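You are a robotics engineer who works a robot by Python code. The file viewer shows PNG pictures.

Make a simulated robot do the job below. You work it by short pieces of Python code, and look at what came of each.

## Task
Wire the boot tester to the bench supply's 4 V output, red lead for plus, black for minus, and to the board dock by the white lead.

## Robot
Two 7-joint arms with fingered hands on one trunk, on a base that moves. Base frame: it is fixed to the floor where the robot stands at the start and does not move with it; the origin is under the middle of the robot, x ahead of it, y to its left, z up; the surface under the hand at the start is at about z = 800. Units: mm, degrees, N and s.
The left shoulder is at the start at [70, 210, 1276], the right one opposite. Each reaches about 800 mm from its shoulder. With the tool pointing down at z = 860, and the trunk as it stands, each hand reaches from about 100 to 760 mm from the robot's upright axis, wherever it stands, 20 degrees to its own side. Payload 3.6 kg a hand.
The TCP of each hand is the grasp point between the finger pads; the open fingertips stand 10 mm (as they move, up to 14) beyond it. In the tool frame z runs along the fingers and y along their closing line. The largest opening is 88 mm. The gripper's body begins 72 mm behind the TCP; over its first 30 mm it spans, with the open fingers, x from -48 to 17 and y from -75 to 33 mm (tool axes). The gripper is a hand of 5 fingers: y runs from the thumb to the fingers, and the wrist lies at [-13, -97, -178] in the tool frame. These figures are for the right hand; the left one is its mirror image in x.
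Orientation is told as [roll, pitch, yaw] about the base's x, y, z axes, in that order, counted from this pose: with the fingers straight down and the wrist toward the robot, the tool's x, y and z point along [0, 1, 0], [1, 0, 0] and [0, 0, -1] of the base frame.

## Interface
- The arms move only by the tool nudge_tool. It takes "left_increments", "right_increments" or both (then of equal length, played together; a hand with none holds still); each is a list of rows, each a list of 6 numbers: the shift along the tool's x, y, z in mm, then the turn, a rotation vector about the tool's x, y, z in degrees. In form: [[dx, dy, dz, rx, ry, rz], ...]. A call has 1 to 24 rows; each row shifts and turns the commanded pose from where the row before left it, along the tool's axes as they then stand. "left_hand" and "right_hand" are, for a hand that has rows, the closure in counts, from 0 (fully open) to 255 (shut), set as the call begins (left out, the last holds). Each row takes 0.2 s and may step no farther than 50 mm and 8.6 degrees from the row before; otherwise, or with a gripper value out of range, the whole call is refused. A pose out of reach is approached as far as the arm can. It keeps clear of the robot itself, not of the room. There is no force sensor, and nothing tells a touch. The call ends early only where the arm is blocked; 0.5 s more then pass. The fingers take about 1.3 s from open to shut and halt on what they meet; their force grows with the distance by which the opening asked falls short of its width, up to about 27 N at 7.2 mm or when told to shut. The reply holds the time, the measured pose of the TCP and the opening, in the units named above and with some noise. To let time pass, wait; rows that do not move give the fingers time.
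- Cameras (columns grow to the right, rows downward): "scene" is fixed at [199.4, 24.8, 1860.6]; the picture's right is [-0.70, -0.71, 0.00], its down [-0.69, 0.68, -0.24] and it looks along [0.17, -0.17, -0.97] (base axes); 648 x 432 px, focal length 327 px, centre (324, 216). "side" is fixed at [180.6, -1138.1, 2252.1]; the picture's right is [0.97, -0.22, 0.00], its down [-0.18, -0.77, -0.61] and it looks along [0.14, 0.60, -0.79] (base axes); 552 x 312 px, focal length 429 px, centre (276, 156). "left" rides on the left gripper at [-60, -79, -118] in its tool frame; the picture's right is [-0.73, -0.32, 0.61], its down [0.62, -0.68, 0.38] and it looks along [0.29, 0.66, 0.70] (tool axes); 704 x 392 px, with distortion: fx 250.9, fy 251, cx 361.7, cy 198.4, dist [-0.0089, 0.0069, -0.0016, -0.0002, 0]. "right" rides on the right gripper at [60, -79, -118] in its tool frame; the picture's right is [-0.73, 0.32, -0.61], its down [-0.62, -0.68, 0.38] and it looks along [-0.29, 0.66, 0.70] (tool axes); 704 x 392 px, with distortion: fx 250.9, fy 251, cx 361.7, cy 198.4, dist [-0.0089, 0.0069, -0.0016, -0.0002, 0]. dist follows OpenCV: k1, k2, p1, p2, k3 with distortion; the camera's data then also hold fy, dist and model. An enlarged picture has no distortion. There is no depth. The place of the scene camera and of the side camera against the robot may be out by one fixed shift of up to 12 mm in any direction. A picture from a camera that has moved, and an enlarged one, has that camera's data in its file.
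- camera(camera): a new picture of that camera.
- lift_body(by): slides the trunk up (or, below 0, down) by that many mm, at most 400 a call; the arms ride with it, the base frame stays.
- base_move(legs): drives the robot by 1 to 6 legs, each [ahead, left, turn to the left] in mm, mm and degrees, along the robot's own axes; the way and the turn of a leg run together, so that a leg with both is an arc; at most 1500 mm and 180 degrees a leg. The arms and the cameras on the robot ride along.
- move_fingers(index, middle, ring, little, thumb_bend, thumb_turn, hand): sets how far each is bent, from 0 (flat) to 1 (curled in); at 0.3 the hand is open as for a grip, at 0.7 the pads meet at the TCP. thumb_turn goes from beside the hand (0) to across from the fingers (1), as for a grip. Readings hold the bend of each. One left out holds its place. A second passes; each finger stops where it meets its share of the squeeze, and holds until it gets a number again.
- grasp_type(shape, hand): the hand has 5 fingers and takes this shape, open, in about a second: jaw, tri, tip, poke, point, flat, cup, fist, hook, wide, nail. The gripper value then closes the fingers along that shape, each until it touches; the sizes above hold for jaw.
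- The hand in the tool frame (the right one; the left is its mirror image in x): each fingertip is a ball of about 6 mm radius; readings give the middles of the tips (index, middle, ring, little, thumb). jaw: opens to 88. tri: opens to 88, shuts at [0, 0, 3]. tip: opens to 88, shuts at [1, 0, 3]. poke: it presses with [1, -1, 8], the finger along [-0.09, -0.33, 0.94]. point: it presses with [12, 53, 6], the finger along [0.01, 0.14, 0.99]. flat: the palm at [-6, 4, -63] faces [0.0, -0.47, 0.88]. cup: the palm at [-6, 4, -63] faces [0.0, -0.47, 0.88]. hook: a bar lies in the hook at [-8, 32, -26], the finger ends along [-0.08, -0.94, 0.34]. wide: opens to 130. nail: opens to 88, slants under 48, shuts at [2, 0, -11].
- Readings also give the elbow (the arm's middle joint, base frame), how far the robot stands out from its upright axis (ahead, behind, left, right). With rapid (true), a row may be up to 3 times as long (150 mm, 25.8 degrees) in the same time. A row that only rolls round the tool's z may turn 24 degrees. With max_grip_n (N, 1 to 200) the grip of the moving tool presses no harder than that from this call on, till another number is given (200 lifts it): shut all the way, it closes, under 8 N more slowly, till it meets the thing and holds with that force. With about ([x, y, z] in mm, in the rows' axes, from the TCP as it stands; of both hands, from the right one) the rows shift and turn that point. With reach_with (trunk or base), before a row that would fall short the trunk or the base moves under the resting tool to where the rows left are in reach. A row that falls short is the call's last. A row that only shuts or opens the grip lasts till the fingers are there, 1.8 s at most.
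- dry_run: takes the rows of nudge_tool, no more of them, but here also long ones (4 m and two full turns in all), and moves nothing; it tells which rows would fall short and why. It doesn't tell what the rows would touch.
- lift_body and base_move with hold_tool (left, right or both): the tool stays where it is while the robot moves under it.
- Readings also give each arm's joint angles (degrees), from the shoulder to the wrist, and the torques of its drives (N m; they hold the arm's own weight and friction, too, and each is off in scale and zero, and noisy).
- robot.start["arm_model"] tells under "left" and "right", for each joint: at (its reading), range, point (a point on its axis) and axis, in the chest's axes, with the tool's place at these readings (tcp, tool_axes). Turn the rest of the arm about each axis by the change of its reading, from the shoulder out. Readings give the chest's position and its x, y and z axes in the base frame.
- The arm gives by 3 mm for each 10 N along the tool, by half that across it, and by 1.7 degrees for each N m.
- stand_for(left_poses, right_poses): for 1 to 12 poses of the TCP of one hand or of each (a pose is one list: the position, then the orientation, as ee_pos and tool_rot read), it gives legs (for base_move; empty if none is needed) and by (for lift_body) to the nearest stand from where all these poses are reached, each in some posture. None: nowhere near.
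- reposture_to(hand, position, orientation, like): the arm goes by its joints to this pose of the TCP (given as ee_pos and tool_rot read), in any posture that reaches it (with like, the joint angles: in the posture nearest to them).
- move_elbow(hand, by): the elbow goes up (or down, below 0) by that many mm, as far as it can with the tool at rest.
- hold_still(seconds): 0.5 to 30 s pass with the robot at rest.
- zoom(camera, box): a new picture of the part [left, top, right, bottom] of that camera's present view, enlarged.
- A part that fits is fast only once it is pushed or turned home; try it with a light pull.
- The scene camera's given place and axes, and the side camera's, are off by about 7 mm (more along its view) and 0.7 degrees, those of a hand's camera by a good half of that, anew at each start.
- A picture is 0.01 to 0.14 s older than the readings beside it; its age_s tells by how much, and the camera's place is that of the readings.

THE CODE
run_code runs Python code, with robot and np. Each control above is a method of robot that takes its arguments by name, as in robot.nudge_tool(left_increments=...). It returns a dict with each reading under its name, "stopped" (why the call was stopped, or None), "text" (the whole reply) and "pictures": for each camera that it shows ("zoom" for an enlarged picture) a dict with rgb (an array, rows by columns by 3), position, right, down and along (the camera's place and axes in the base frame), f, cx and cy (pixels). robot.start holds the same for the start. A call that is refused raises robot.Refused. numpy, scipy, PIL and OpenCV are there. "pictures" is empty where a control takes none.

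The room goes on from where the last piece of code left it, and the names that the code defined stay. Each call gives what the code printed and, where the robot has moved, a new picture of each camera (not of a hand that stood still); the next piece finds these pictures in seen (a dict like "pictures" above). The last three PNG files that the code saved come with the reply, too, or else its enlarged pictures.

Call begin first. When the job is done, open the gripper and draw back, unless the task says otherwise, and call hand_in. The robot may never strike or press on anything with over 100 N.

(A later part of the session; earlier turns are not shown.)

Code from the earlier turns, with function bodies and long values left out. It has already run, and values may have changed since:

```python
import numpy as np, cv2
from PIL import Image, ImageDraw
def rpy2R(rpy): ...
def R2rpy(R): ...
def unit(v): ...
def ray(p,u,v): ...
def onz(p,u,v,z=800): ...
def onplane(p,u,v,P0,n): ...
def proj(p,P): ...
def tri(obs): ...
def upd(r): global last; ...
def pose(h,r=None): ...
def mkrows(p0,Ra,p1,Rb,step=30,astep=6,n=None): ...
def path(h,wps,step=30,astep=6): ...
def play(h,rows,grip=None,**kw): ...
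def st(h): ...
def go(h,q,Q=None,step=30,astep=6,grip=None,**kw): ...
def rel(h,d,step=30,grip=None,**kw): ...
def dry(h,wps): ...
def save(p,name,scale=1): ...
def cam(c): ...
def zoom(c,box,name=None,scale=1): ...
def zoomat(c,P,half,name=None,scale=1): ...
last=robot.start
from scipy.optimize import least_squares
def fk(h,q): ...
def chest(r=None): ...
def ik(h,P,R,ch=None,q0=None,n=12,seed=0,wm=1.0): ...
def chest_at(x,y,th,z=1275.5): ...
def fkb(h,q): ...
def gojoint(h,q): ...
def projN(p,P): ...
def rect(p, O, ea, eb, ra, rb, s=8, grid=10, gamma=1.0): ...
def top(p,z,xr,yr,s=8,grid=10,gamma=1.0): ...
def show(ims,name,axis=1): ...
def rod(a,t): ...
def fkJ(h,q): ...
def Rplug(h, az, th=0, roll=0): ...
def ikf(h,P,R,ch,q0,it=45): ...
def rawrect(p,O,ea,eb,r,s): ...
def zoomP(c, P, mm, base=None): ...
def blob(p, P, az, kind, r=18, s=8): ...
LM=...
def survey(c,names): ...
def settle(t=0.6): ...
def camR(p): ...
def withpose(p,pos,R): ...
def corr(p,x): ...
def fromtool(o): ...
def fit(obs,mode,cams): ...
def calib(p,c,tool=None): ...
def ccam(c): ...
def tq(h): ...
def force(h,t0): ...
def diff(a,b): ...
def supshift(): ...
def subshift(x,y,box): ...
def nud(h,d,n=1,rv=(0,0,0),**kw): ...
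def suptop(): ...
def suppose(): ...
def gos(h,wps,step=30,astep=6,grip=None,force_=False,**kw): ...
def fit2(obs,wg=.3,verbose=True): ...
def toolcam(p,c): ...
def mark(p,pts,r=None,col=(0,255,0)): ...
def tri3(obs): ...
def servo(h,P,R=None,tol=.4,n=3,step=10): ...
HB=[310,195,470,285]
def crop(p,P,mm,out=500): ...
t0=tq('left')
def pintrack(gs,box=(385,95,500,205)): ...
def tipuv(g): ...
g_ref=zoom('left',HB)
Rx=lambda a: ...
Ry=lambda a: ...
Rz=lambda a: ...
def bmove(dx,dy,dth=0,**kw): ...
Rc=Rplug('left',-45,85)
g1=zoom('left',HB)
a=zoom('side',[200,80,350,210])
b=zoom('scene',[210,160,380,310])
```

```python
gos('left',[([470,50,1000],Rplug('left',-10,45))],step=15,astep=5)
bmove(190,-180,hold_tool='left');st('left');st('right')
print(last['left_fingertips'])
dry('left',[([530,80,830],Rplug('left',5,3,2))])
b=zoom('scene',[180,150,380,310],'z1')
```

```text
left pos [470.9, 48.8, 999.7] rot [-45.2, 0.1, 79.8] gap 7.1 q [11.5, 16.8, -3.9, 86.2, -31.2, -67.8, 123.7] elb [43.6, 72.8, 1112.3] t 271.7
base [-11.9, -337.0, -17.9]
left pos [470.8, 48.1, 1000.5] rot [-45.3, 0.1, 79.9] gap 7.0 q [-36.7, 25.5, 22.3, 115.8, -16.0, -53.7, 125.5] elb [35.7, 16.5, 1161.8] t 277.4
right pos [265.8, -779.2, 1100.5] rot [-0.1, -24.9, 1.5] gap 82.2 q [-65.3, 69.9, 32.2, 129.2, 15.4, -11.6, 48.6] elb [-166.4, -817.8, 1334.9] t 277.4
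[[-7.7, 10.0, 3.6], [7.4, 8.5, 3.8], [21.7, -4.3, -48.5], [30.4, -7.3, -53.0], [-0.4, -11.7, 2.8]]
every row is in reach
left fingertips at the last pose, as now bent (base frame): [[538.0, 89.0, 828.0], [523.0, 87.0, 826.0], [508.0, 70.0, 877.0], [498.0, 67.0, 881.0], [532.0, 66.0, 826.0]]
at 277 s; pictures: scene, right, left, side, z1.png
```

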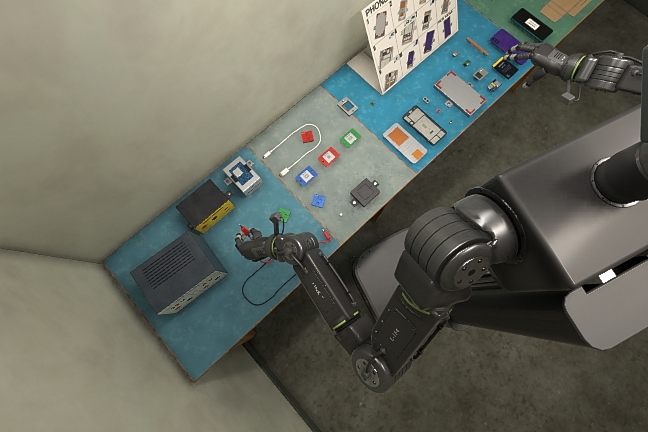

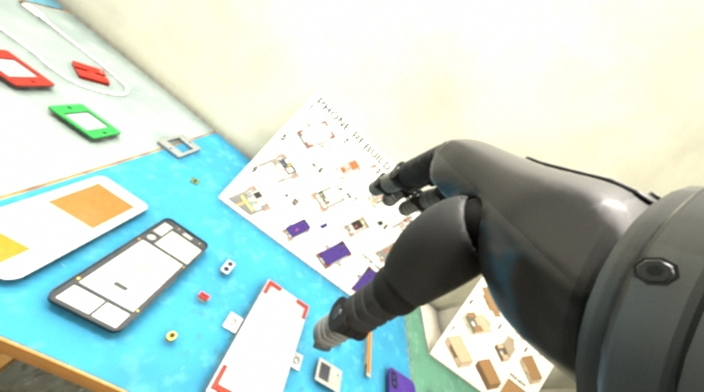

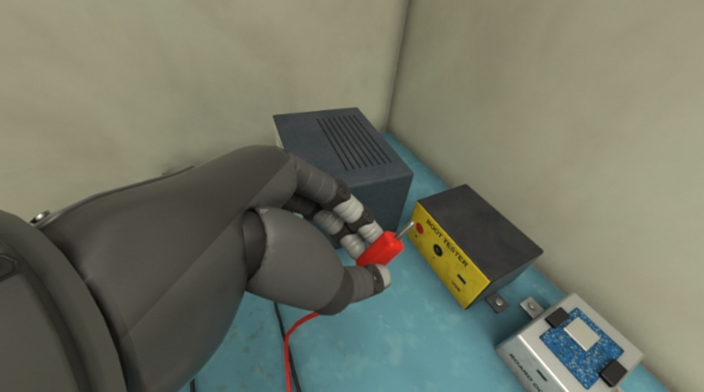

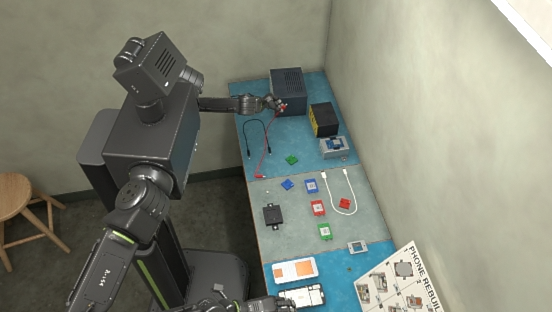

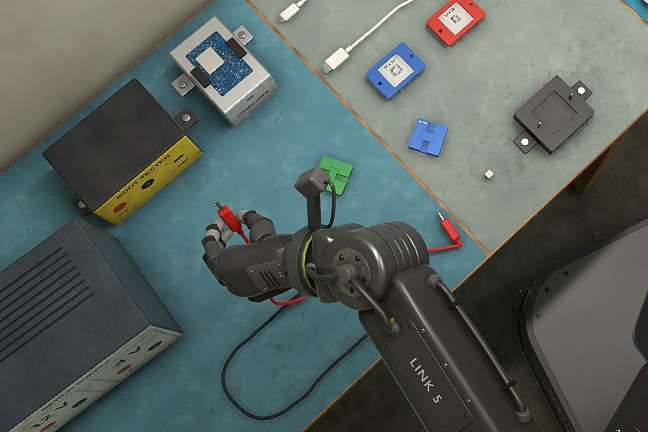

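```python
for b in [(-12,-337,-18,1395),(-12,-337,-18,1330),(10,-337,-18,1360),(10,-300,-25,1380),(30,-280,-25,1395)]:
    ch=chest_at(*b);print(b)
    for P,R in [([613,136,844],Rplug('left',-1.5,4,30)),([590,136,844],Rplug('left',-1.5,4,30)),([613,136,844],Rplug('left',-1.5,4,20)),([530,70,811],Rplug('left',0,4,2))]:
        o=ikf('left',P,R,ch,[10,10,40,60,-80,-60,105]);print('  ',P,round(o[0]),o[1].round(),o[2].round())
ch=chest_at(-12,-337,-18,1330)
for P,rpy in [([400,-200,900],[0,-35,60]),([420,-150,950],[0,-35,60]),([380,-120,900],[0,-35,50]),([470,-230,950],[0,-30,70])]:
    o=ikf('right',P,rpy2R(rpy),ch,[40,10,-80,50,0,30,40]);print(P,round(o[0]),o[1].round(),o[2].round(),np.array(P)+rpy2R(rpy)@[60,-79,-118])
```

```text
(-12, -337, -18, 1395)
   [613, 136, 844] -180 [ 36.  23.  41.   8. -98. -58. 128.] [ 298. -104. 1151.]
   [590, 136, 844] -160 [  35.   22.   44.    8. -101.  -58.  129.] [ 295. -108. 1148.]
   [613, 136, 844] -169 [ 38.  25.  47.   8. -92. -52. 119.] [ 307.  -99. 1159.]
   [530, 70, 811] 28 [ 31.   5.  69.  42. -74. -45.  85.] [ 290. -156. 1140.]
(-12, -337, -18, 1330)
   [613, 136, 844] -126 [  43.   22.   56.    8. -114.  -59.  122.] [ 329. -123. 1110.]
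   [590, 136, 844] 21 [  40.   15.   67.   23. -120.  -54.  116.] [ 336. -119. 1117.]
   [613, 136, 844] -102 [ 45.  25.  38.   8. -83. -55. 113.] [ 351.  -87. 1143.]
   [530, 70, 811] 20 [ 30.  -3.  67.  65. -64. -54.  67.] [ 279. -197. 1071.]
(10, -337, -18, 1360)
   [613, 136, 844] -130 [  39.   22.   53.    8. -111.  -58.  126.] [ 335. -119. 1125.]
   [590, 136, 844] 9 [  38.   20.   53.   11. -110.  -57.  125.] [ 355.  -95. 1149.]
   [613, 136, 844] -124 [ 38.  20.  52.  18. -92. -52. 111.] [ 371.  -75. 1175.]
   [530, 70, 811] 22 [ 23.  -1.  60.  63. -58. -54.  73.] [ 272. -180. 1083.]
(10, -300, -25, 1380)
   [613, 136, 844] -123 [  35.   23.   63.    8. -116.  -59.  130.] [ 348. -113. 1137.]
   [590, 136, 844] 21 [  33.   15.   72.   23. -120.  -54.  124.] [ 354. -108. 1142.]
   [613, 136, 844] 20 [  36.   19.   72.   22. -108.  -49.  112.] [ 368.  -97. 1157.]
   [530, 70, 811] 21 [ 19.  -2.  64.  65. -57. -54.  77.] [ 271. -169. 1094.]
(30, -280, -25, 1395)
   [613, 136, 844] -113 [  34.   20.   61.    8. -115.  -60.  132.] [ 364.  -97. 1149.]
   [590, 136, 844] 28 [  30.    9.   74.   30. -121.  -53.  123.] [ 355. -114. 1142.]
   [613, 136, 844] 30 [  35.   11.   80.   32. -114.  -46.  111.] [ 373. -111. 1155.]
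   [530, 70, 811] 21 [ 12.  -2.  55.  67. -52. -58.  84.] [ 259. -143. 1098.]
[400, -200, 900] 25 [ 39.   2. -92.  73.   1.  -3.  40.] [ 175. -597. 1090.] [ 281.84 -284.66  951.35]
[420, -150, 950] 17 [ 44.  -6. -93.  72.  10.  -9.  36.] [ 205. -563. 1112.] [ 301.84 -234.66 1001.35]
[380, -120, 900] 12 [ 25. -11. -86.  67. -31. -16.  59.] [ 136. -515. 1064.] [ 248.94 -182.85  951.35]
[470, -230, 950] 21 [ 57.  -2. -98.  63. -45.  15. 102.] [ 242. -600. 1163.] [ 370.04 -329.21 1012.69]
at 277 s; pictures: none, as the robot has not moved
```

```python
gos('left',[([520,70,930],Rplug('left',-3,25))],step=15,astep=5)
bmove(42,52,-4,hold_tool='left');st('left')
r=upd(robot.lift_body(by=-60,hold_tool='left'));print(r['chest position']);st('left')
gos('left',[([545,80,830],Rplug('left',0,0,2))],step=12,astep=4);settle()
g1=zoom('left',HB);a=zoom('side',[230,90,350,200]);b=zoom('scene',[180,150,380,310]);print(last['left_fingertips'])
show([diff(g_ref,g1),a],'z0');save(b,'z1')
```

```text
left pos [519.6, 70.3, 931.0] rot [-24.9, 0.0, 87.2] gap 7.0 q [-14.5, 32.5, 11.7, 92.8, -8.4, -70.6, 115.2] elb [137.6, 10.9, 1140.3] t 279.3
base [37.3, -285.2, -22.2]
left pos [519.9, 70.9, 929.1] rot [-24.7, -0.1, 86.9] gap 7.0 q [-25.8, 27.6, 13.5, 105.5, -12.9, -75.8, 120.9] elb [150.5, 50.9, 1139.8] t 282.3
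[35.8, -289.3, 1333.8]
left pos [519.0, 71.7, 929.9] rot [-24.7, 0.0, 86.8] gap 7.0 q [-20.4, 13.6, 27.9, 116.4, -16.5, -80.9, 98.0] elb [139.2, -12.3, 1047.5] t 283.9
left pos [546.5, 77.0, 831.2] rot [-0.1, -2.2, 90.2] gap 7.0 q [6.6, 6.0, 35.7, 80.7, -37.3, -80.9, 79.6] elb [251.9, -96.9, 1035.5] t 286.9
[[-7.7, 10.0, 3.6], [7.4, 8.5, 3.8], [21.7, -4.3, -48.5], [30.4, -7.3, -53.0], [-0.4, -11.7, 2.8]]
at 288 s; pictures: scene, right, left, side, z0.png, z1.png
```

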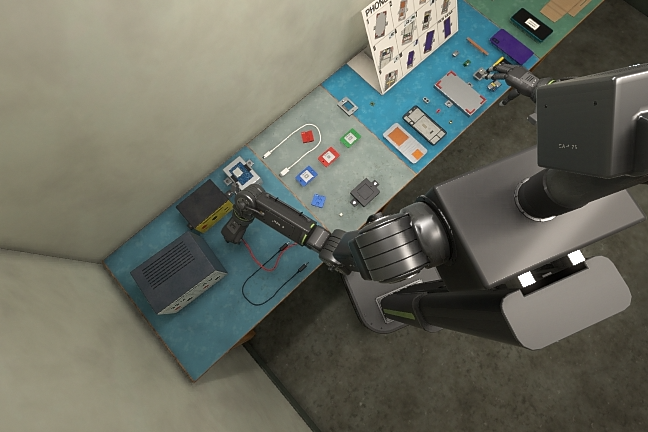

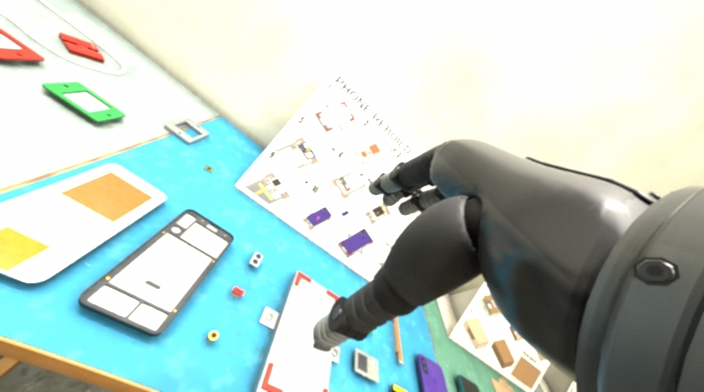

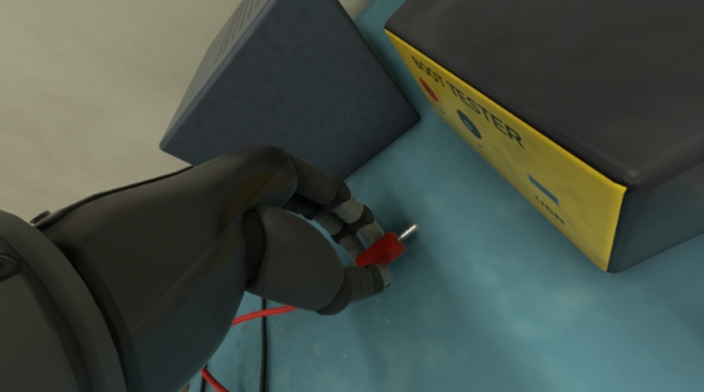

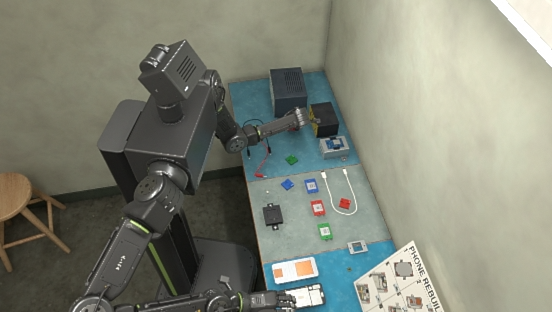

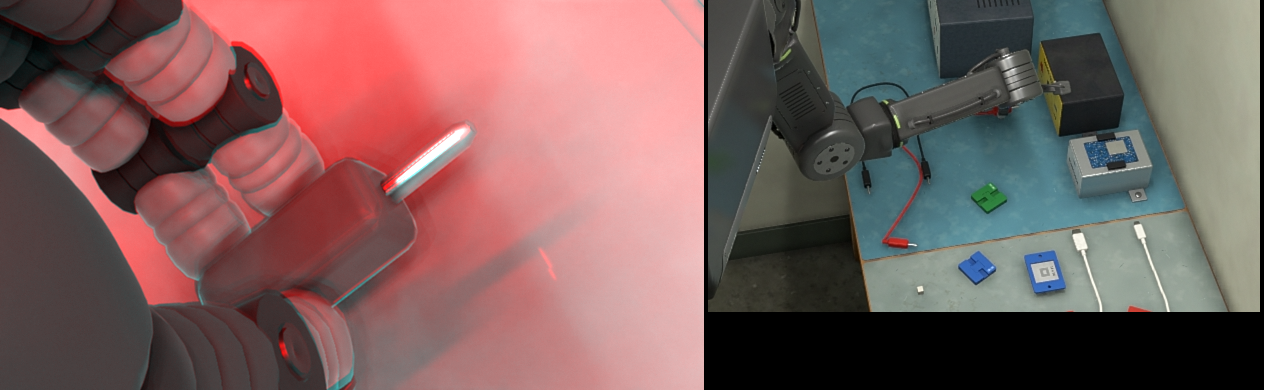

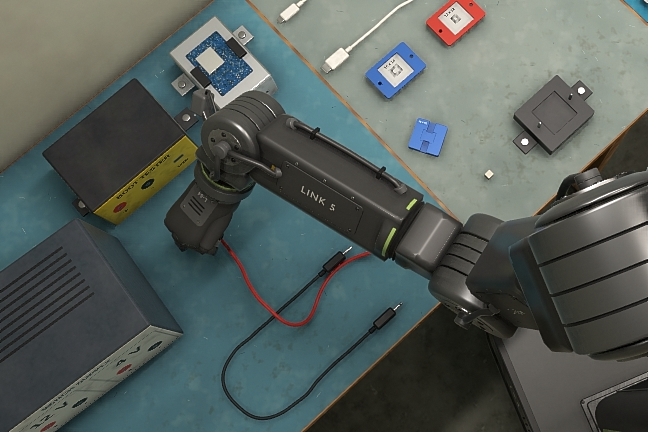

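```python
RT=Rplug('left',-1.5,2.6,27)
dry('left',[([550,110,850],Rplug('left',-1.5,2.6,20)),([552,136,848],RT),([613,134,848],RT)])
gos('left',[([548,105,850],Rplug('left',-1.5,2.6,20)),([552,132,848],RT)],step=10,astep=4);settle()
g1=zoom('left',HB);a=zoomP('side',[610,136,844],30);b=zoomP('scene',[610,136,844],30)
show([g1,crop(a,[600,136,844],70,390)],'z0');save(b,'z1')
```

```text
every row is in reach
left fingertips at the last pose, as now bent (base frame): [[621.0, 145.0, 849.0], [606.0, 145.0, 847.0], [589.0, 110.0, 886.0], [578.0, 106.0, 889.0], [612.0, 125.0, 838.0]]
left pos [551.4, 133.4, 845.9] rot [-2.5, -26.8, 88.3] gap 7.0 q [3.8, 9.9, 28.2, 72.3, -58.2, -75.1, 95.9] elb [246.3, -77.8, 1035.9] t 289.6
at 290 s; pictures: scene, left, side, z0.png, z1.png
```

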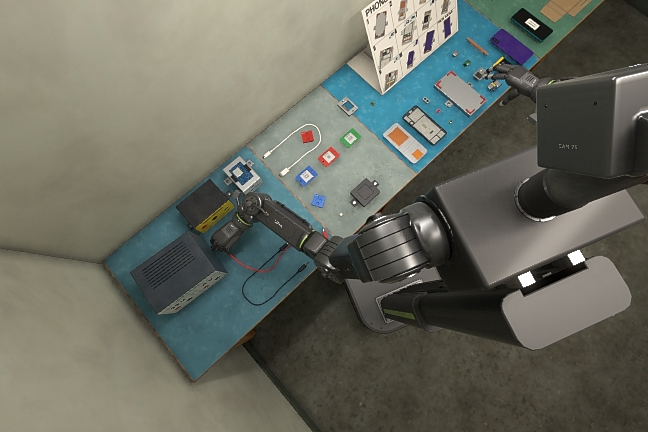

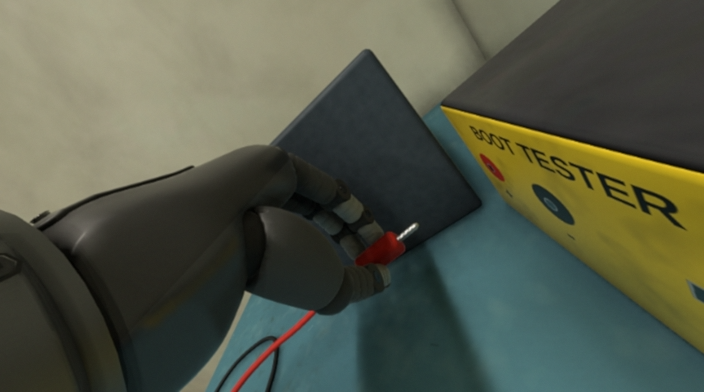

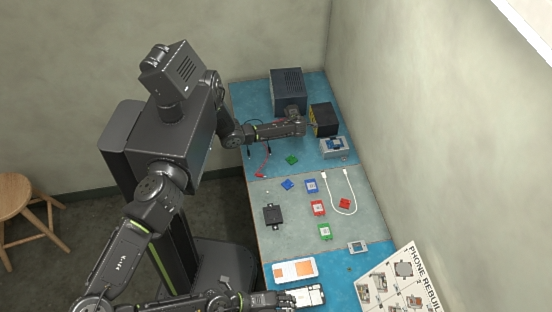

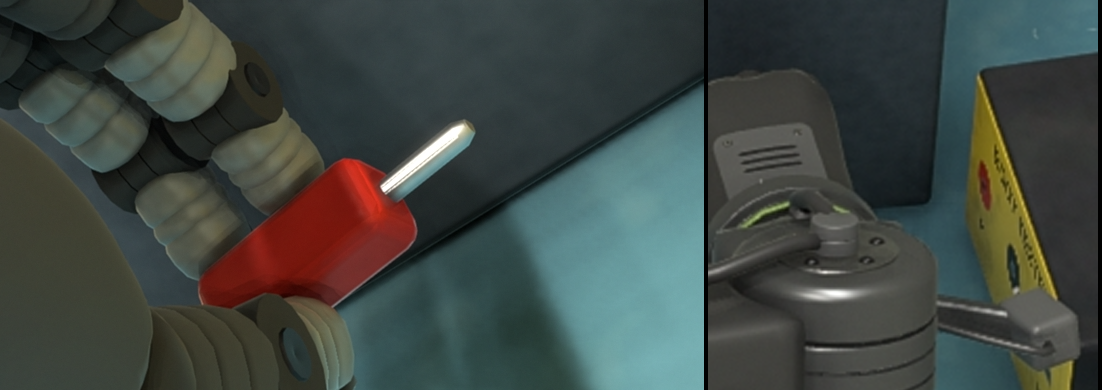

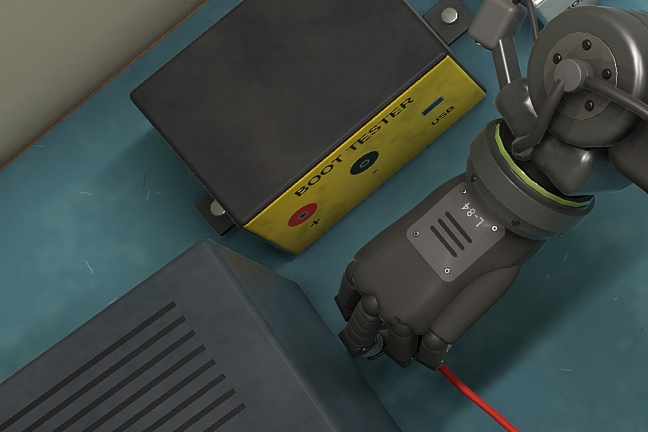

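```python
gos('left',[([535,70,850],Rplug('left',-30,5,5))],step=12,astep=5)
gos('right',[([340,-520,1000],[0,-30,25]),([400,-260,920],[0,-33,50]),([420,-170,885],[0,-35,52])],step=30,astep=6,grip=200)
settle()
```

```text
left pos [535.1, 69.4, 850.6] rot [-4.9, -5.2, 60.2] gap 7.0 q [-14.1, 11.3, 27.3, 99.1, -19.2, -66.5, 66.6] elb [162.9, -34.3, 1038.3] t 292.4
right pos [418.5, -168.6, 883.6] rot [0.1, -35.1, 52.0] gap 18.2 q [21.9, 2.3, -80.2, 77.5, 13.8, -7.9, 8.7] elb [138.8, -538.1, 1050.7] t 298.2
at 299 s; pictures: scene, right, left, side
```

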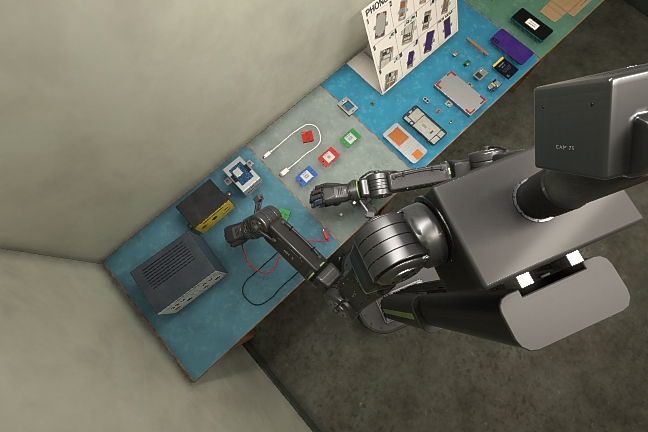

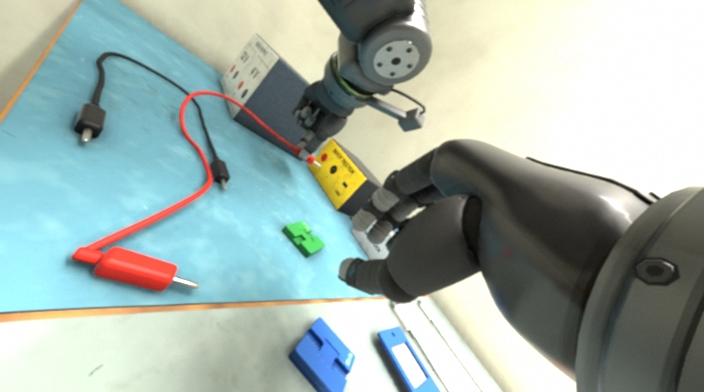

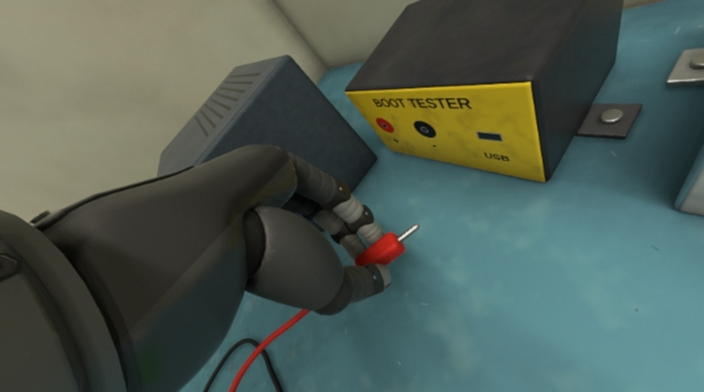

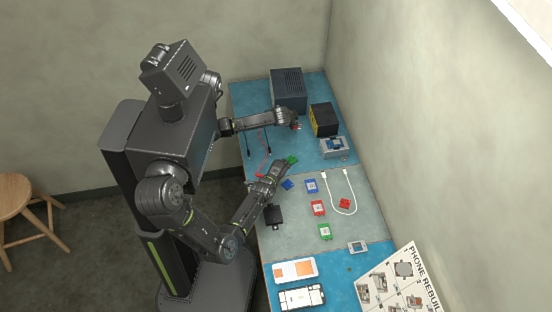

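```python
def shifted(p,t):
    q=dict(p);q['position']=p['position']+t;return q
def locate(c,names,t0=(0,0,-2),sig=2.5,verbose=True):
    b=shifted(ccam(c),np.array(t0,float));obs=[];ims=[]
    for n in names:
        P,az,kind=LM[n];nn=np.array([np.cos(np.radians(az)),np.sin(np.radians(az)),0])
        if unit(np.array(P)-b['position'])@nn<.1: continue
        z=zoomP(c,P,22,b)
        if z is None: continue
        z=shifted(calib(z,c),np.array(t0,float));X,im,wh=blob(z,P,az,kind);ims.append(cv2.resize(im,(144,144),interpolation=cv2.INTER_AREA))
        if X is not None: obs.append((n,z,proj(z,X),np.array(P)))
    def res(t): return np.r_[np.concatenate([(proj(shifted(z,t),P)-uv)/z['f']*np.linalg.norm(P-z['position'])/.15 for n,z,uv,P in obs]) if obs else [],t/sig]
    s=least_squares(res,np.zeros(3));t=s.x+np.array(t0)
    if verbose: print(c,'offset',t,'used',[o[0] for o in obs],'res',s.fun[:-3]*.15,'sd',np.sqrt(np.diag(np.linalg.inv(s.jac.T@s.jac))))
    return t,(np.hstack(ims) if ims else None)
def gridim(p,box,s=4,g=10):
    im=Image.fromarray(p['rgb']).crop(box).resize(((box[2]-box[0])*s,(box[3]-box[1])*s),Image.BICUBIC);d=ImageDraw.Draw(im,'RGBA')
    for x in range(-(-box[0]//g)*g,box[2],g): d.line([(x-box[0])*s,0,(x-box[0])*s,im.height],fill=(0,255,0,70));d.text(((x-box[0])*s+1,0),str(x),fill=(255,0,255,255))
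    for y in range(-(-box[1]//g)*g,box[3],g): d.line([0,(y-box[1])*s,im.width,(y-box[1])*s],fill=(0,255,0,70));d.text((0,(y-box[1])*s+1),str(y),fill=(255,0,255,255))
    return np.array(im)
tl,il=locate('left',['T+','T-','Tu']);tr,ir=locate('right',['T+','T-','Tu','S4+','S4-'])
PL=shifted(calib(zoom('left',HB),'left'),tl);PR=shifted(calib(zoom('right',[255,128,372,193]),'right'),tr)
show([il,ir],'z1',0)
show([PR,gridim(PL,(340,100,500,260),4,20)],'z0')
```

```text
left offset [-1.01  0.75 -2.76] used ['T+', 'T-', 'Tu'] res [-0.01  0.    0.01  0.   -0.01 -0.  ] sd [0.25 0.28 0.31]
right offset [ 1.19  0.71 -1.46] used ['T+', 'T-', 'Tu', 'S4+', 'S4-'] res [ 0.03 -0.17  0.04 -0.05  0.18 -0.11 -0.12  0.09 -0.09  0.2 ] sd [0.15 0.22 0.08]
at 299 s; pictures: z1.png, z0.png
```

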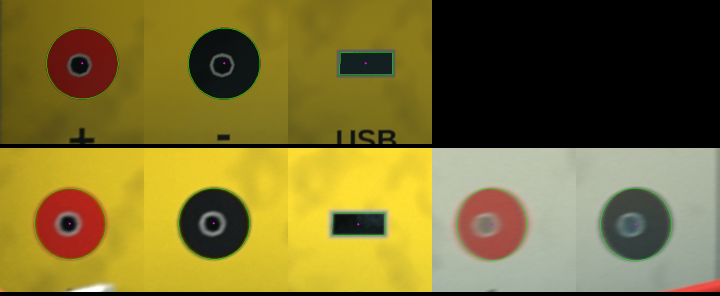

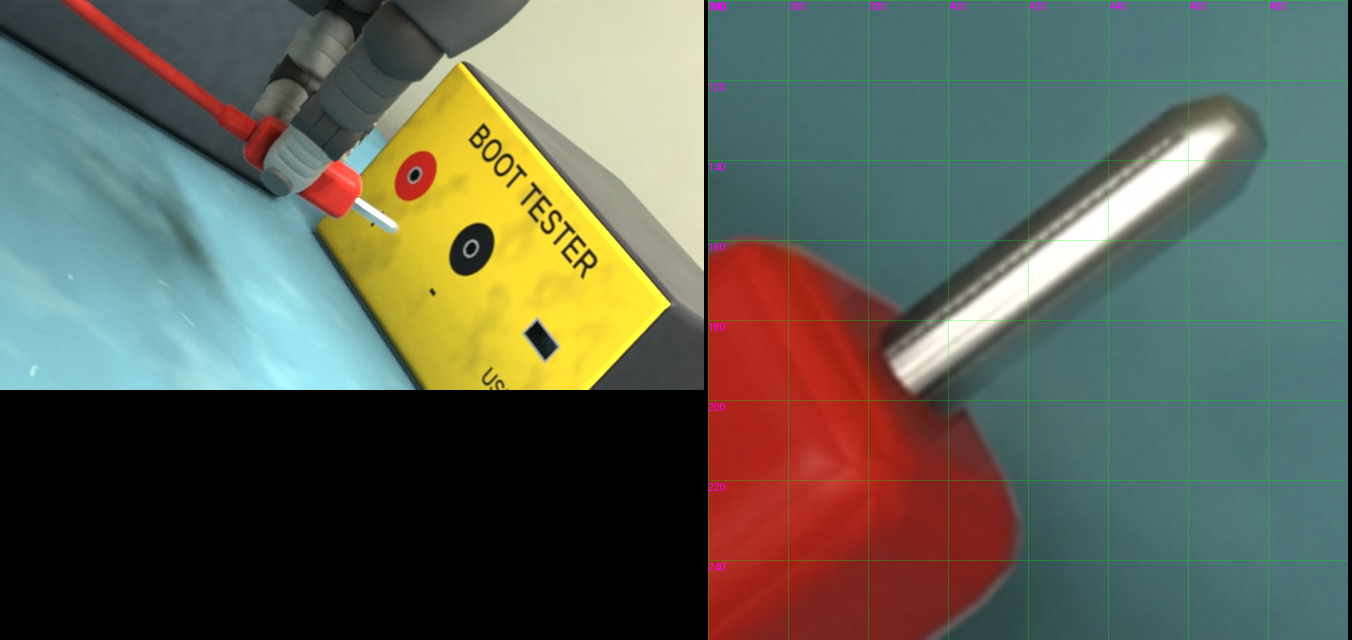

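```python
def drawplug(p,tip,ax,up,box,s=4,pin=(14,4,4),body=(30,12,12),g=1000):
    ax=unit(ax);up=unit(up-ax*(up@ax));sd=np.cross(up,ax)
    im=Image.fromarray(gridim(p,box,s,g));d=ImageDraw.Draw(im,'RGBA')
    f=lambda X:tuple((proj(p,X)-np.array(box[:2]))*s)
    def boxl(x0,x1,w,h,col):
        C=[[tip-ax*x+sd*a*w/2+up*b*h/2 for a,b in[(1,1),(1,-1),(-1,-1),(-1,1)]] for x in(x0,x1)]
        for i in range(4):
            d.line([f(C[0][i]),f(C[1][i])],fill=col)
            for k in(0,1): d.line([f(C[k][i]),f(C[k][(i+1)%4])],fill=col)
    if pin[1]==pin[2]:
        v=unit(np.cross(ax,tip-p['position']))
        for sg in(1,-1): d.line([f(tip+v*sg*1),f(tip-ax*2+v*sg*2),f(tip-ax*pin[0]+v*sg*2)],fill=(0,255,0,255))
        for x,r in[(0,1),(pin[0],2)]: d.line([f(tip-ax*x+r*(sd*np.cos(t)+up*np.sin(t))) for t in np.linspace(0,2*np.pi,17)],fill=(0,255,0,255))
    else: boxl(0,pin[0],pin[1],pin[2],(0,255,0,255))
    boxl(pin[0],pin[0]+body[0],body[1],body[2],(0,255,255,200))
    return np.array(im)
tip,e=tri([(PL,474,129),(PR,397.5,230.5)]);root,e2=tri([(PL,393,191),(PR,353,201.5)])
print(tip,e,root,e2,np.linalg.norm(tip-root))
P,R=pose('left');Pt=P+tl
tipT=R.T@(tip-Pt);axT=R.T@unit(tip-root);print(tipT,axT)
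show([drawplug(PL,tip,tip-root,-R[:,2],(180,90,500,330),2),drawplug(PR,tip,tip-root,-R[:,2],(230,100,420,250),4,g=20)],'z0')
```

```text
[563.1   54.13 846.86] [0.2 0.2] [551.48  60.96 845.43] [0.01 0.01] 13.553966072845178
[-33.66  -0.41   3.64] [-1.   -0.   -0.02]
at 299 s; pictures: z0.png
```

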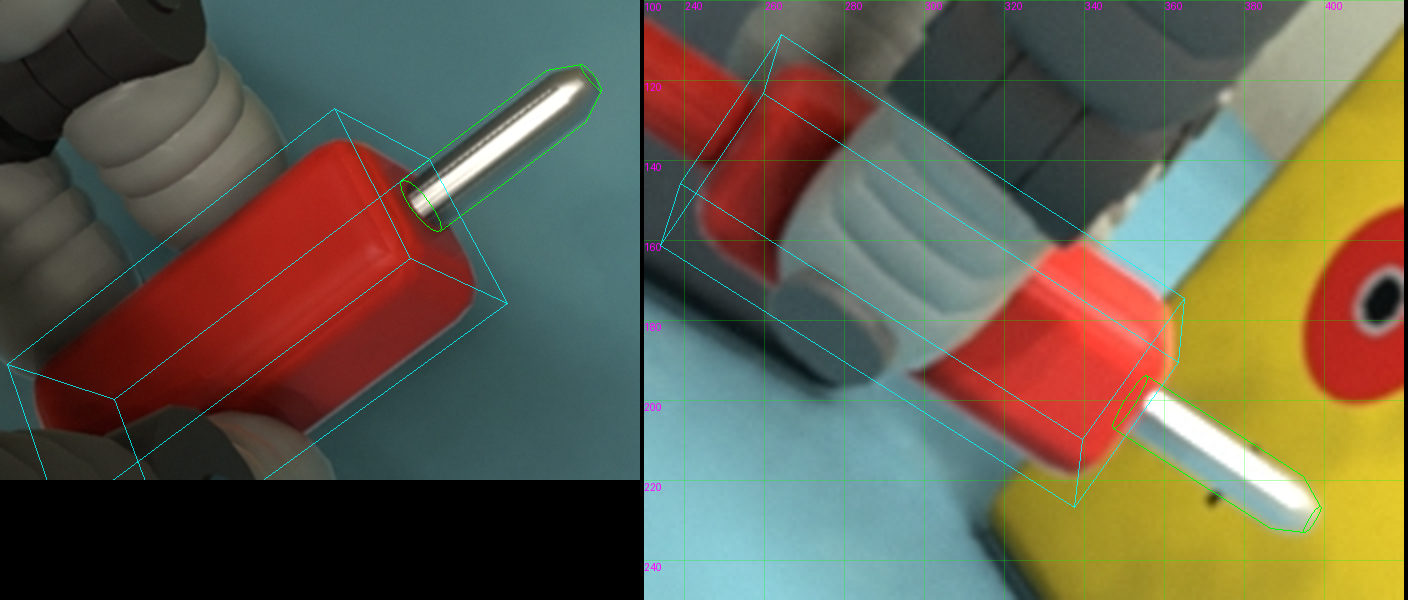

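```python
def sock(n):
    P,az,_=LM[n];return np.array(P),np.array([np.cos(np.radians(az)),np.sin(np.radians(az)),0])
def tipnow(t):
    P,R=pose('left');return P+t+R@tipT,R@axT
def rep(n,t):
    S,a=sock(n);T,ax=tipnow(t);l=np.cross([0,0,1],a);d=T-S
    print('tip vs',n,': along %.2f left %.2f up %.2f | axis yaw %.1f pitch %.1f'%(d@a,d@l,d[2],np.degrees(ax@l),np.degrees(ax[2])));return np.array([d@a,d@l,d[2]])
def snud(n,d,k=1,**kw):
    S,a=sock(n);l=np.cross([0,0,1],a);return nud('left',a*d[0]+l*d[1]+np.array([0,0,d[2]]),k,**kw)
def pinview(box=(300,90,520,260),s=3,**kw):
    g=zoom('left',HB);return drawplug(toolcam(g,'left'),tipT,axT,np.array([0,0,-1.]),box,s,g=20,**kw),g
RT=Rplug('left',-1.45,0.5,27);S,a=sock('T+')
Pd=S-a*55-RT@tipT-tl
gos('left',[(Pd+[-5,-30,0],Rplug('left',-8,2,20)),(Pd,RT)],step=10,astep=4);settle()
t,il=locate('left',['T+','T-','Tu']);rep('T+',t)
pv,g=pinview();r_=zoomP('right',[600,136,844],30)
show([pv,r_],'z0');show(il,'z1')
```

```text
left pos [542.6, 134.8, 848.2] rot [-0.3, -26.9, 88.0] gap 7.0 q [2.7, 10.5, 27.3, 74.0, -57.0, -77.7, 94.2] elb [243.5, -68.4, 1036.3] t 302.2
left offset [ 0.07  2.84 -1.5 ] used ['T+', 'T-'] res [ 0.03 -0.02 -0.03  0.01] sd [0.19 0.47 0.41]
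tip vs T+ : along -54.54 left -0.05 up 1.19 | axis yaw -1.3 pitch 1.3
at 303 s; pictures: scene, left, side, z0.png, z1.png
```

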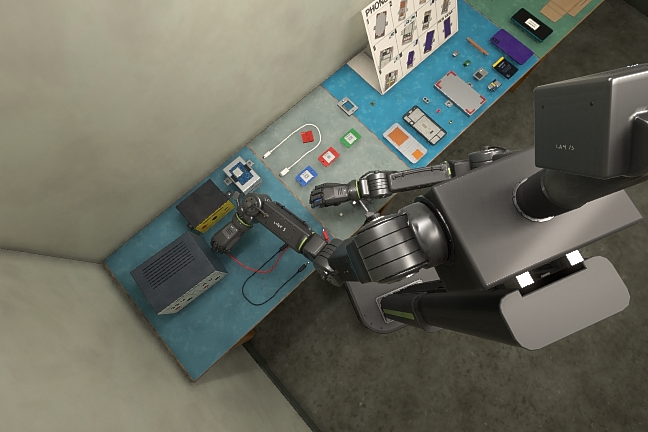

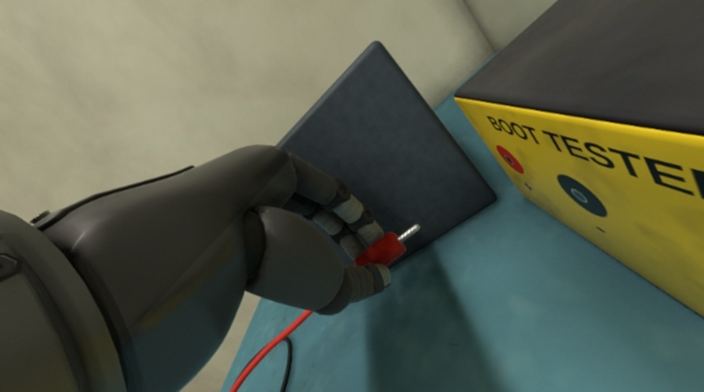

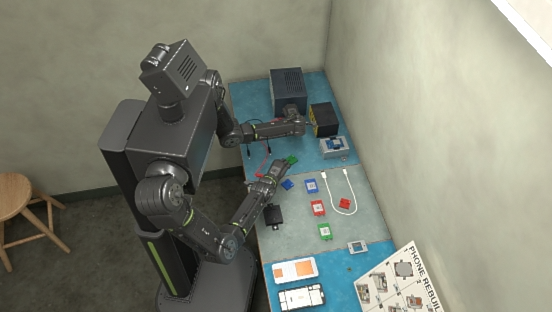

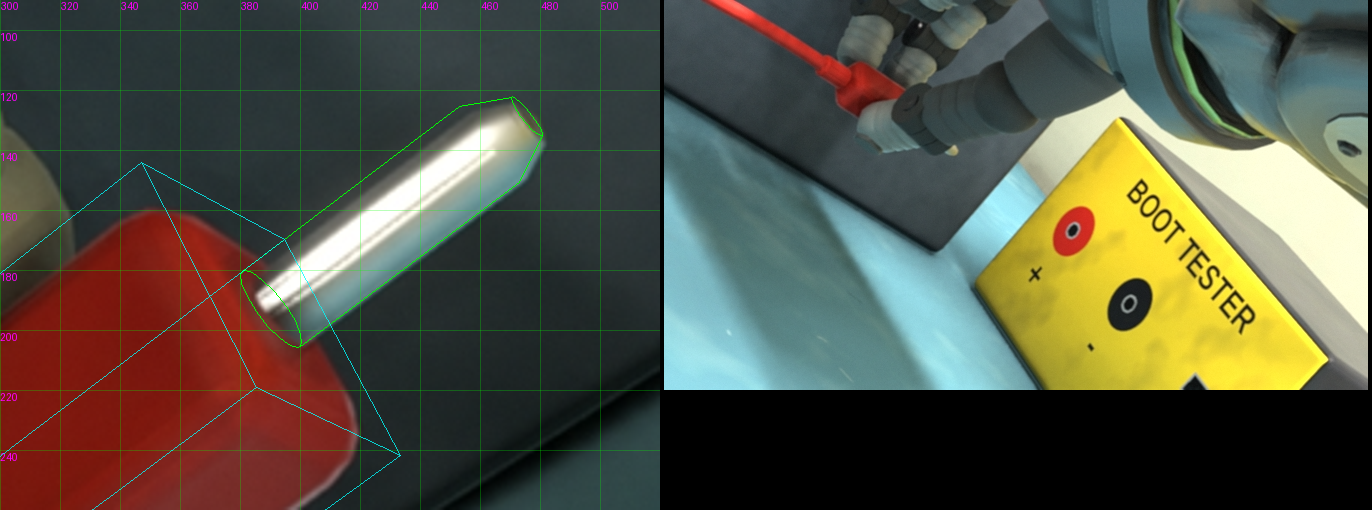

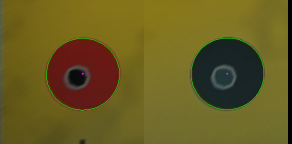

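```python
tr,ir=locate('right',['T+','T-','Tu','S4+','S4-'])
def rview(T,ax,mm=22,n=None,**kw):
    z=shifted(calib(zoomP('right',T,25),'right'),tr);u,v=proj(z,T);r=int(mm*z['f']/np.linalg.norm(T-z['position']))
    u,v=int(u),int(v);s=max(1,int(round(250/r)))
    return drawplug(z,T,ax,-pose('left')[1][:,2],(u-r,v-r,u+r,v+r),s,g=20,**kw),z
T,ax=tipnow(t);v1,_=rview(T,ax,15)
snud('T+',[0,0,-1.1]);snud('T+',[20,0,0],4);settle()
t,il=locate('left',['T+','T-','Tu']);rep('T+',t);st('left')
T,ax=tipnow(t);v2,_=rview(T,ax,15)
show([v1,v2],'z0');pv,g=pinview();show([pv,il] if il is not None else pv,'z1')
```

```text
right offset [ 1.21  0.77 -1.48] used ['T+', 'T-', 'Tu', 'S4+', 'S4-'] res [ 0.06 -0.21  0.04 -0.08  0.18 -0.09 -0.13  0.06 -0.11  0.27] sd [0.15 0.22 0.08]
left offset [-0.82 -0.52 -0.3 ] used ['T-', 'Tu'] res [ 0.04 -0.06 -0.03  0.04] sd [0.08 0.14 0.27]
tip vs T+ : along -35.94 left -3.14 up 1.64 | axis yaw -1.3 pitch 1.3
left pos [562.0, 134.5, 847.4] rot [-0.4, -26.9, 88.0] gap 7.0 q [7.0, 10.8, 28.2, 68.5, -59.3, -75.9, 95.0] elb [262.2, -76.7, 1042.5] t 305.5
at 306 s; pictures: scene, left, side, z0.png, z1.png
```

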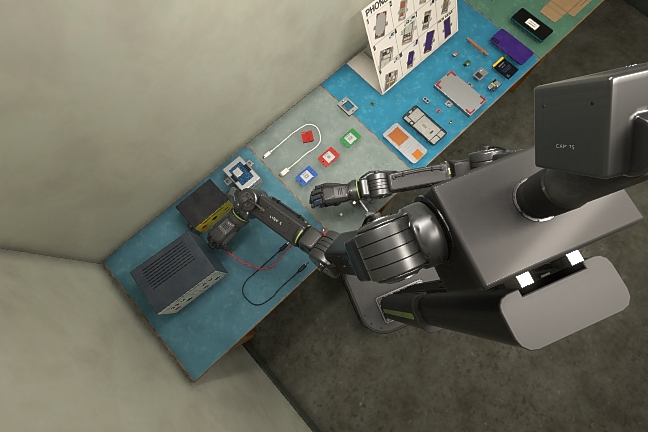

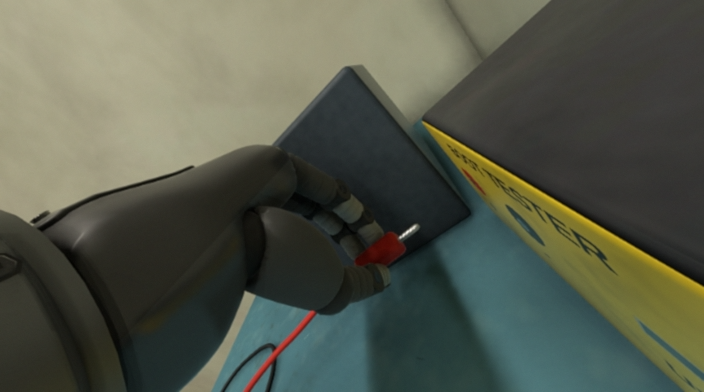

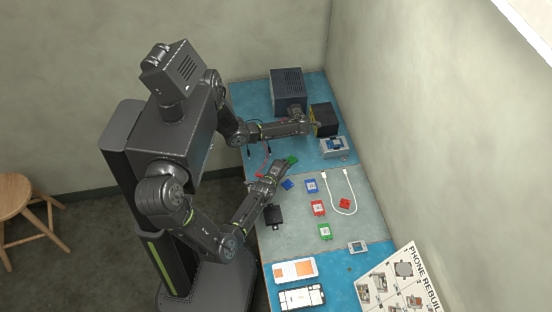

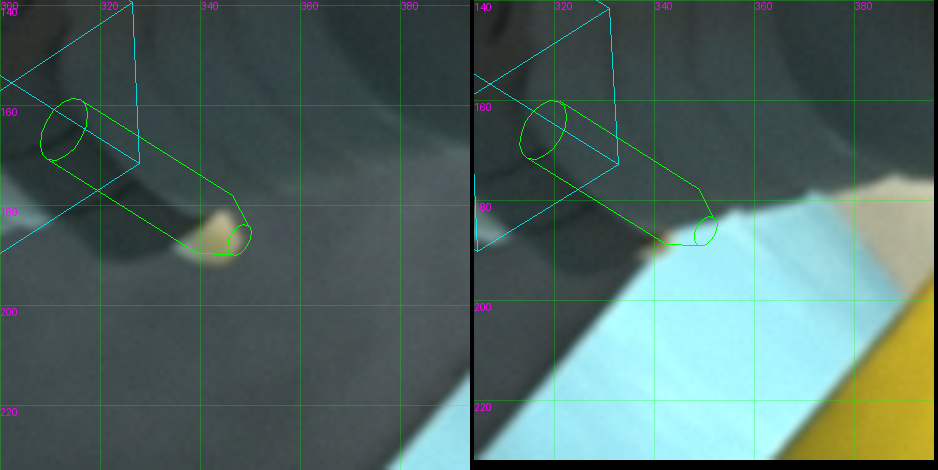

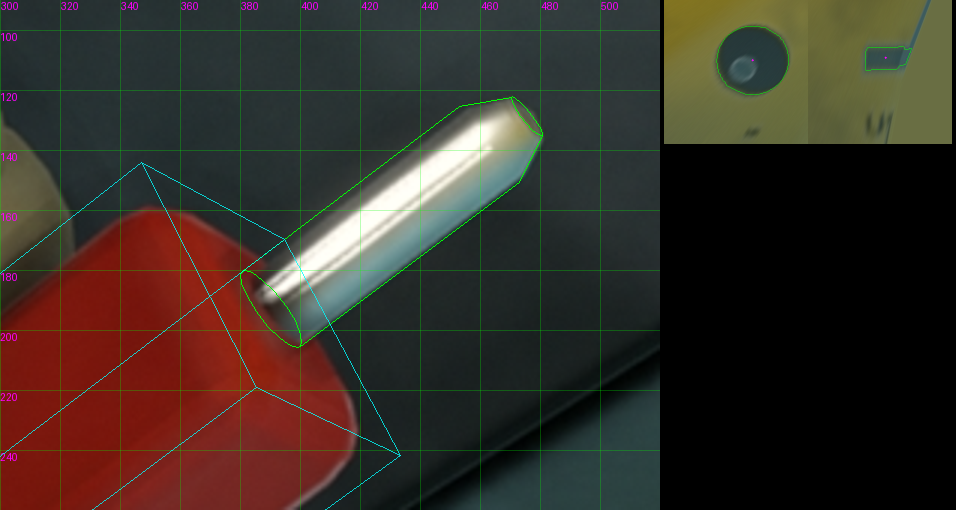

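```python
hist=[]
def step(n,d,k=1,wait=0):
    snud(n,d,k)
    if wait: settle(wait)
    F=force('left',t0);S,a=sock(n)
    print(np.array(last['left_ee_pos']),'F',F,'tips',np.array(last['left_fingertips'])[[0,1,4]].ravel())
    return F@a
t=np.array([0.07,2.84,-1.5])
t0=tq('left')
for i in range(3):
    step('T+',[10,0,0],3)
rep('T+',t)
T,ax=tipnow(t);v2,_=rview(T,ax,30)
gl=shifted(calib(zoom('left',[290,130,530,290]),'left'),t);S,a=sock('T+')
show([v2,drawplug(gl,T,ax,-pose('left')[1][:,2],(150,50,550,330),2)],'z0')
b=zoomP('scene',[610,136,844],30);save(b,'z1')
```

```text
[572.2 134.3 847. ] F [ 3.09  1.14 -1.22] tips [ -7.7  10.    3.6   7.4   8.5   3.8  -0.4 -11.7   2.8]
[582.3 132.4 848. ] F [ 3.07  0.9  -1.28] tips [ -7.7  10.    3.6   7.4   8.5   3.8  -0.4 -11.7   2.8]
[592.8 134.1 847. ] F [ 3.59 -0.51 -0.05] tips [ -7.7  10.    3.6   7.4   8.5   3.8  -0.4 -11.7   2.8]
tip vs T+ : along -4.34 left 0.64 up 0.04 | axis yaw -1.3 pitch 1.3
at 309 s; pictures: scene, left, side, z0.png, z1.png
```

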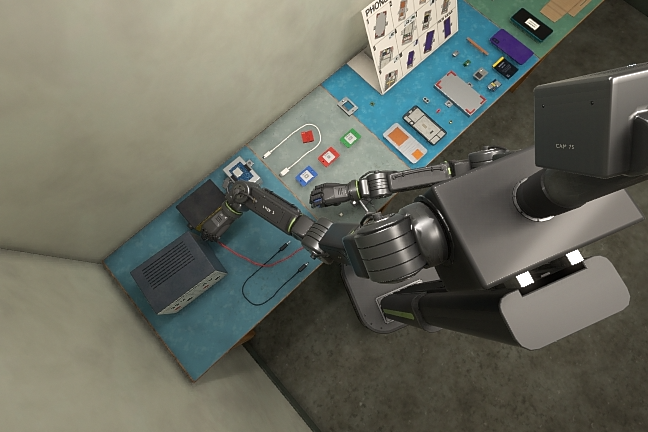

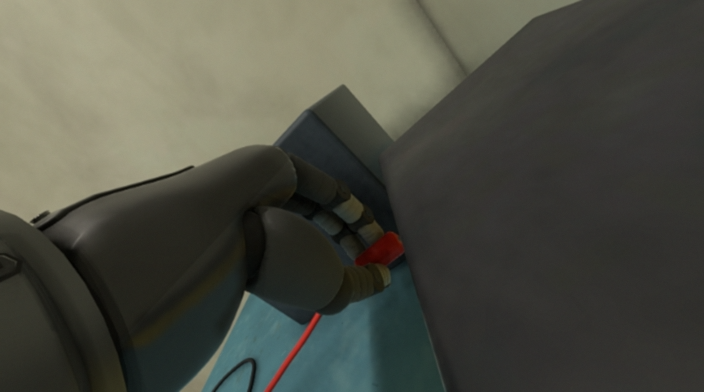

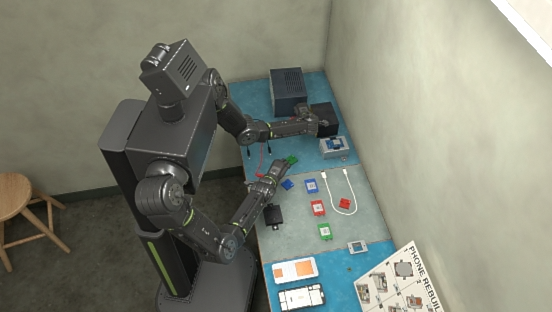

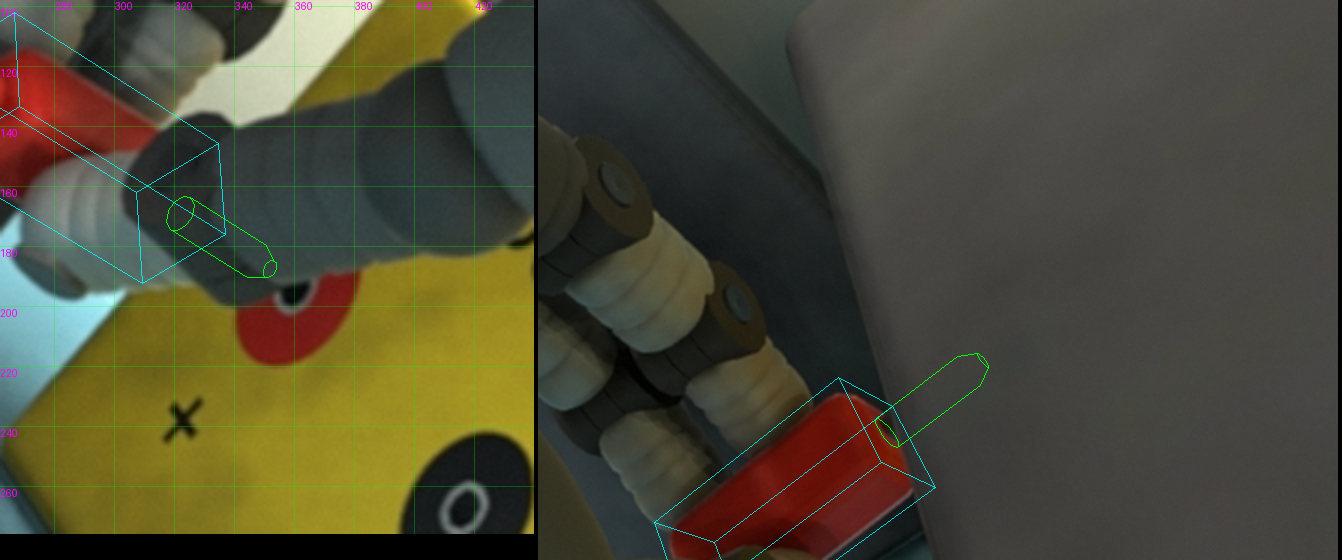

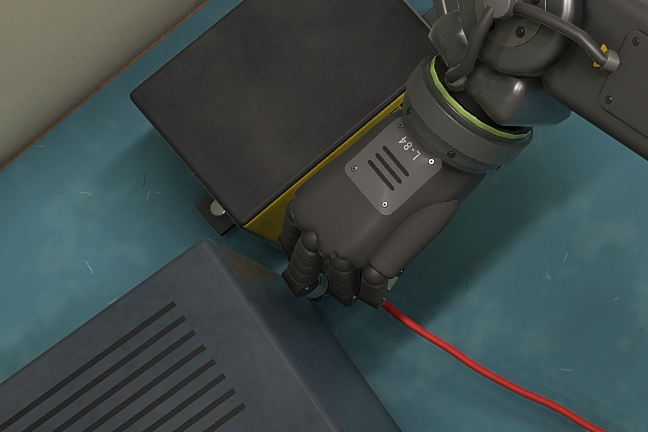

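```python
t0=tq('left');gs=[zoom('left',HB)];rs=[zoomP('right',[615,136,842],25)]
for i in range(5):
    f=step('T+',[2,0,0],2);gs.append(zoom('left',HB));rs.append(zoomP('right',[615,136,842],25))
    if f>9: break
show([np.vstack([diff(gs[0],gs[-1]),gs[-1]['rgb']]),np.vstack([diff(rs[0],rs[-1]),rs[-1]['rgb']])],'z0')
```

```text
[594.1 134.9 846.2] F [ 0.36  0.77 -0.22] tips [ -7.7  10.    3.6   7.4   8.5   3.8  -0.4 -11.7   2.8]
[596.5 134.3 848.2] F [ 0.76  1.33 -0.35] tips [ -7.7  10.    3.6   7.4   8.5   3.8  -0.4 -11.7   2.8]
[598.9 134.2 848.1] F [-0.93 -0.9   1.33] tips [ -7.7  10.    3.6   7.4   8.5   3.8  -0.4 -11.7   2.8]
[600.2 133.4 846.9] F [ 1.41  1.   -0.32] tips [ -7.7  10.    3.6   7.4   8.5   3.8  -0.4 -11.7   2.8]
[602.4 132.7 847. ] F [ 2.91  0.91 -0.44] tips [ -7.7  10.    3.6   7.4   8.5   3.8   1.  -13.1   2.3]
at 313 s; pictures: scene, left, side, z0.png
```

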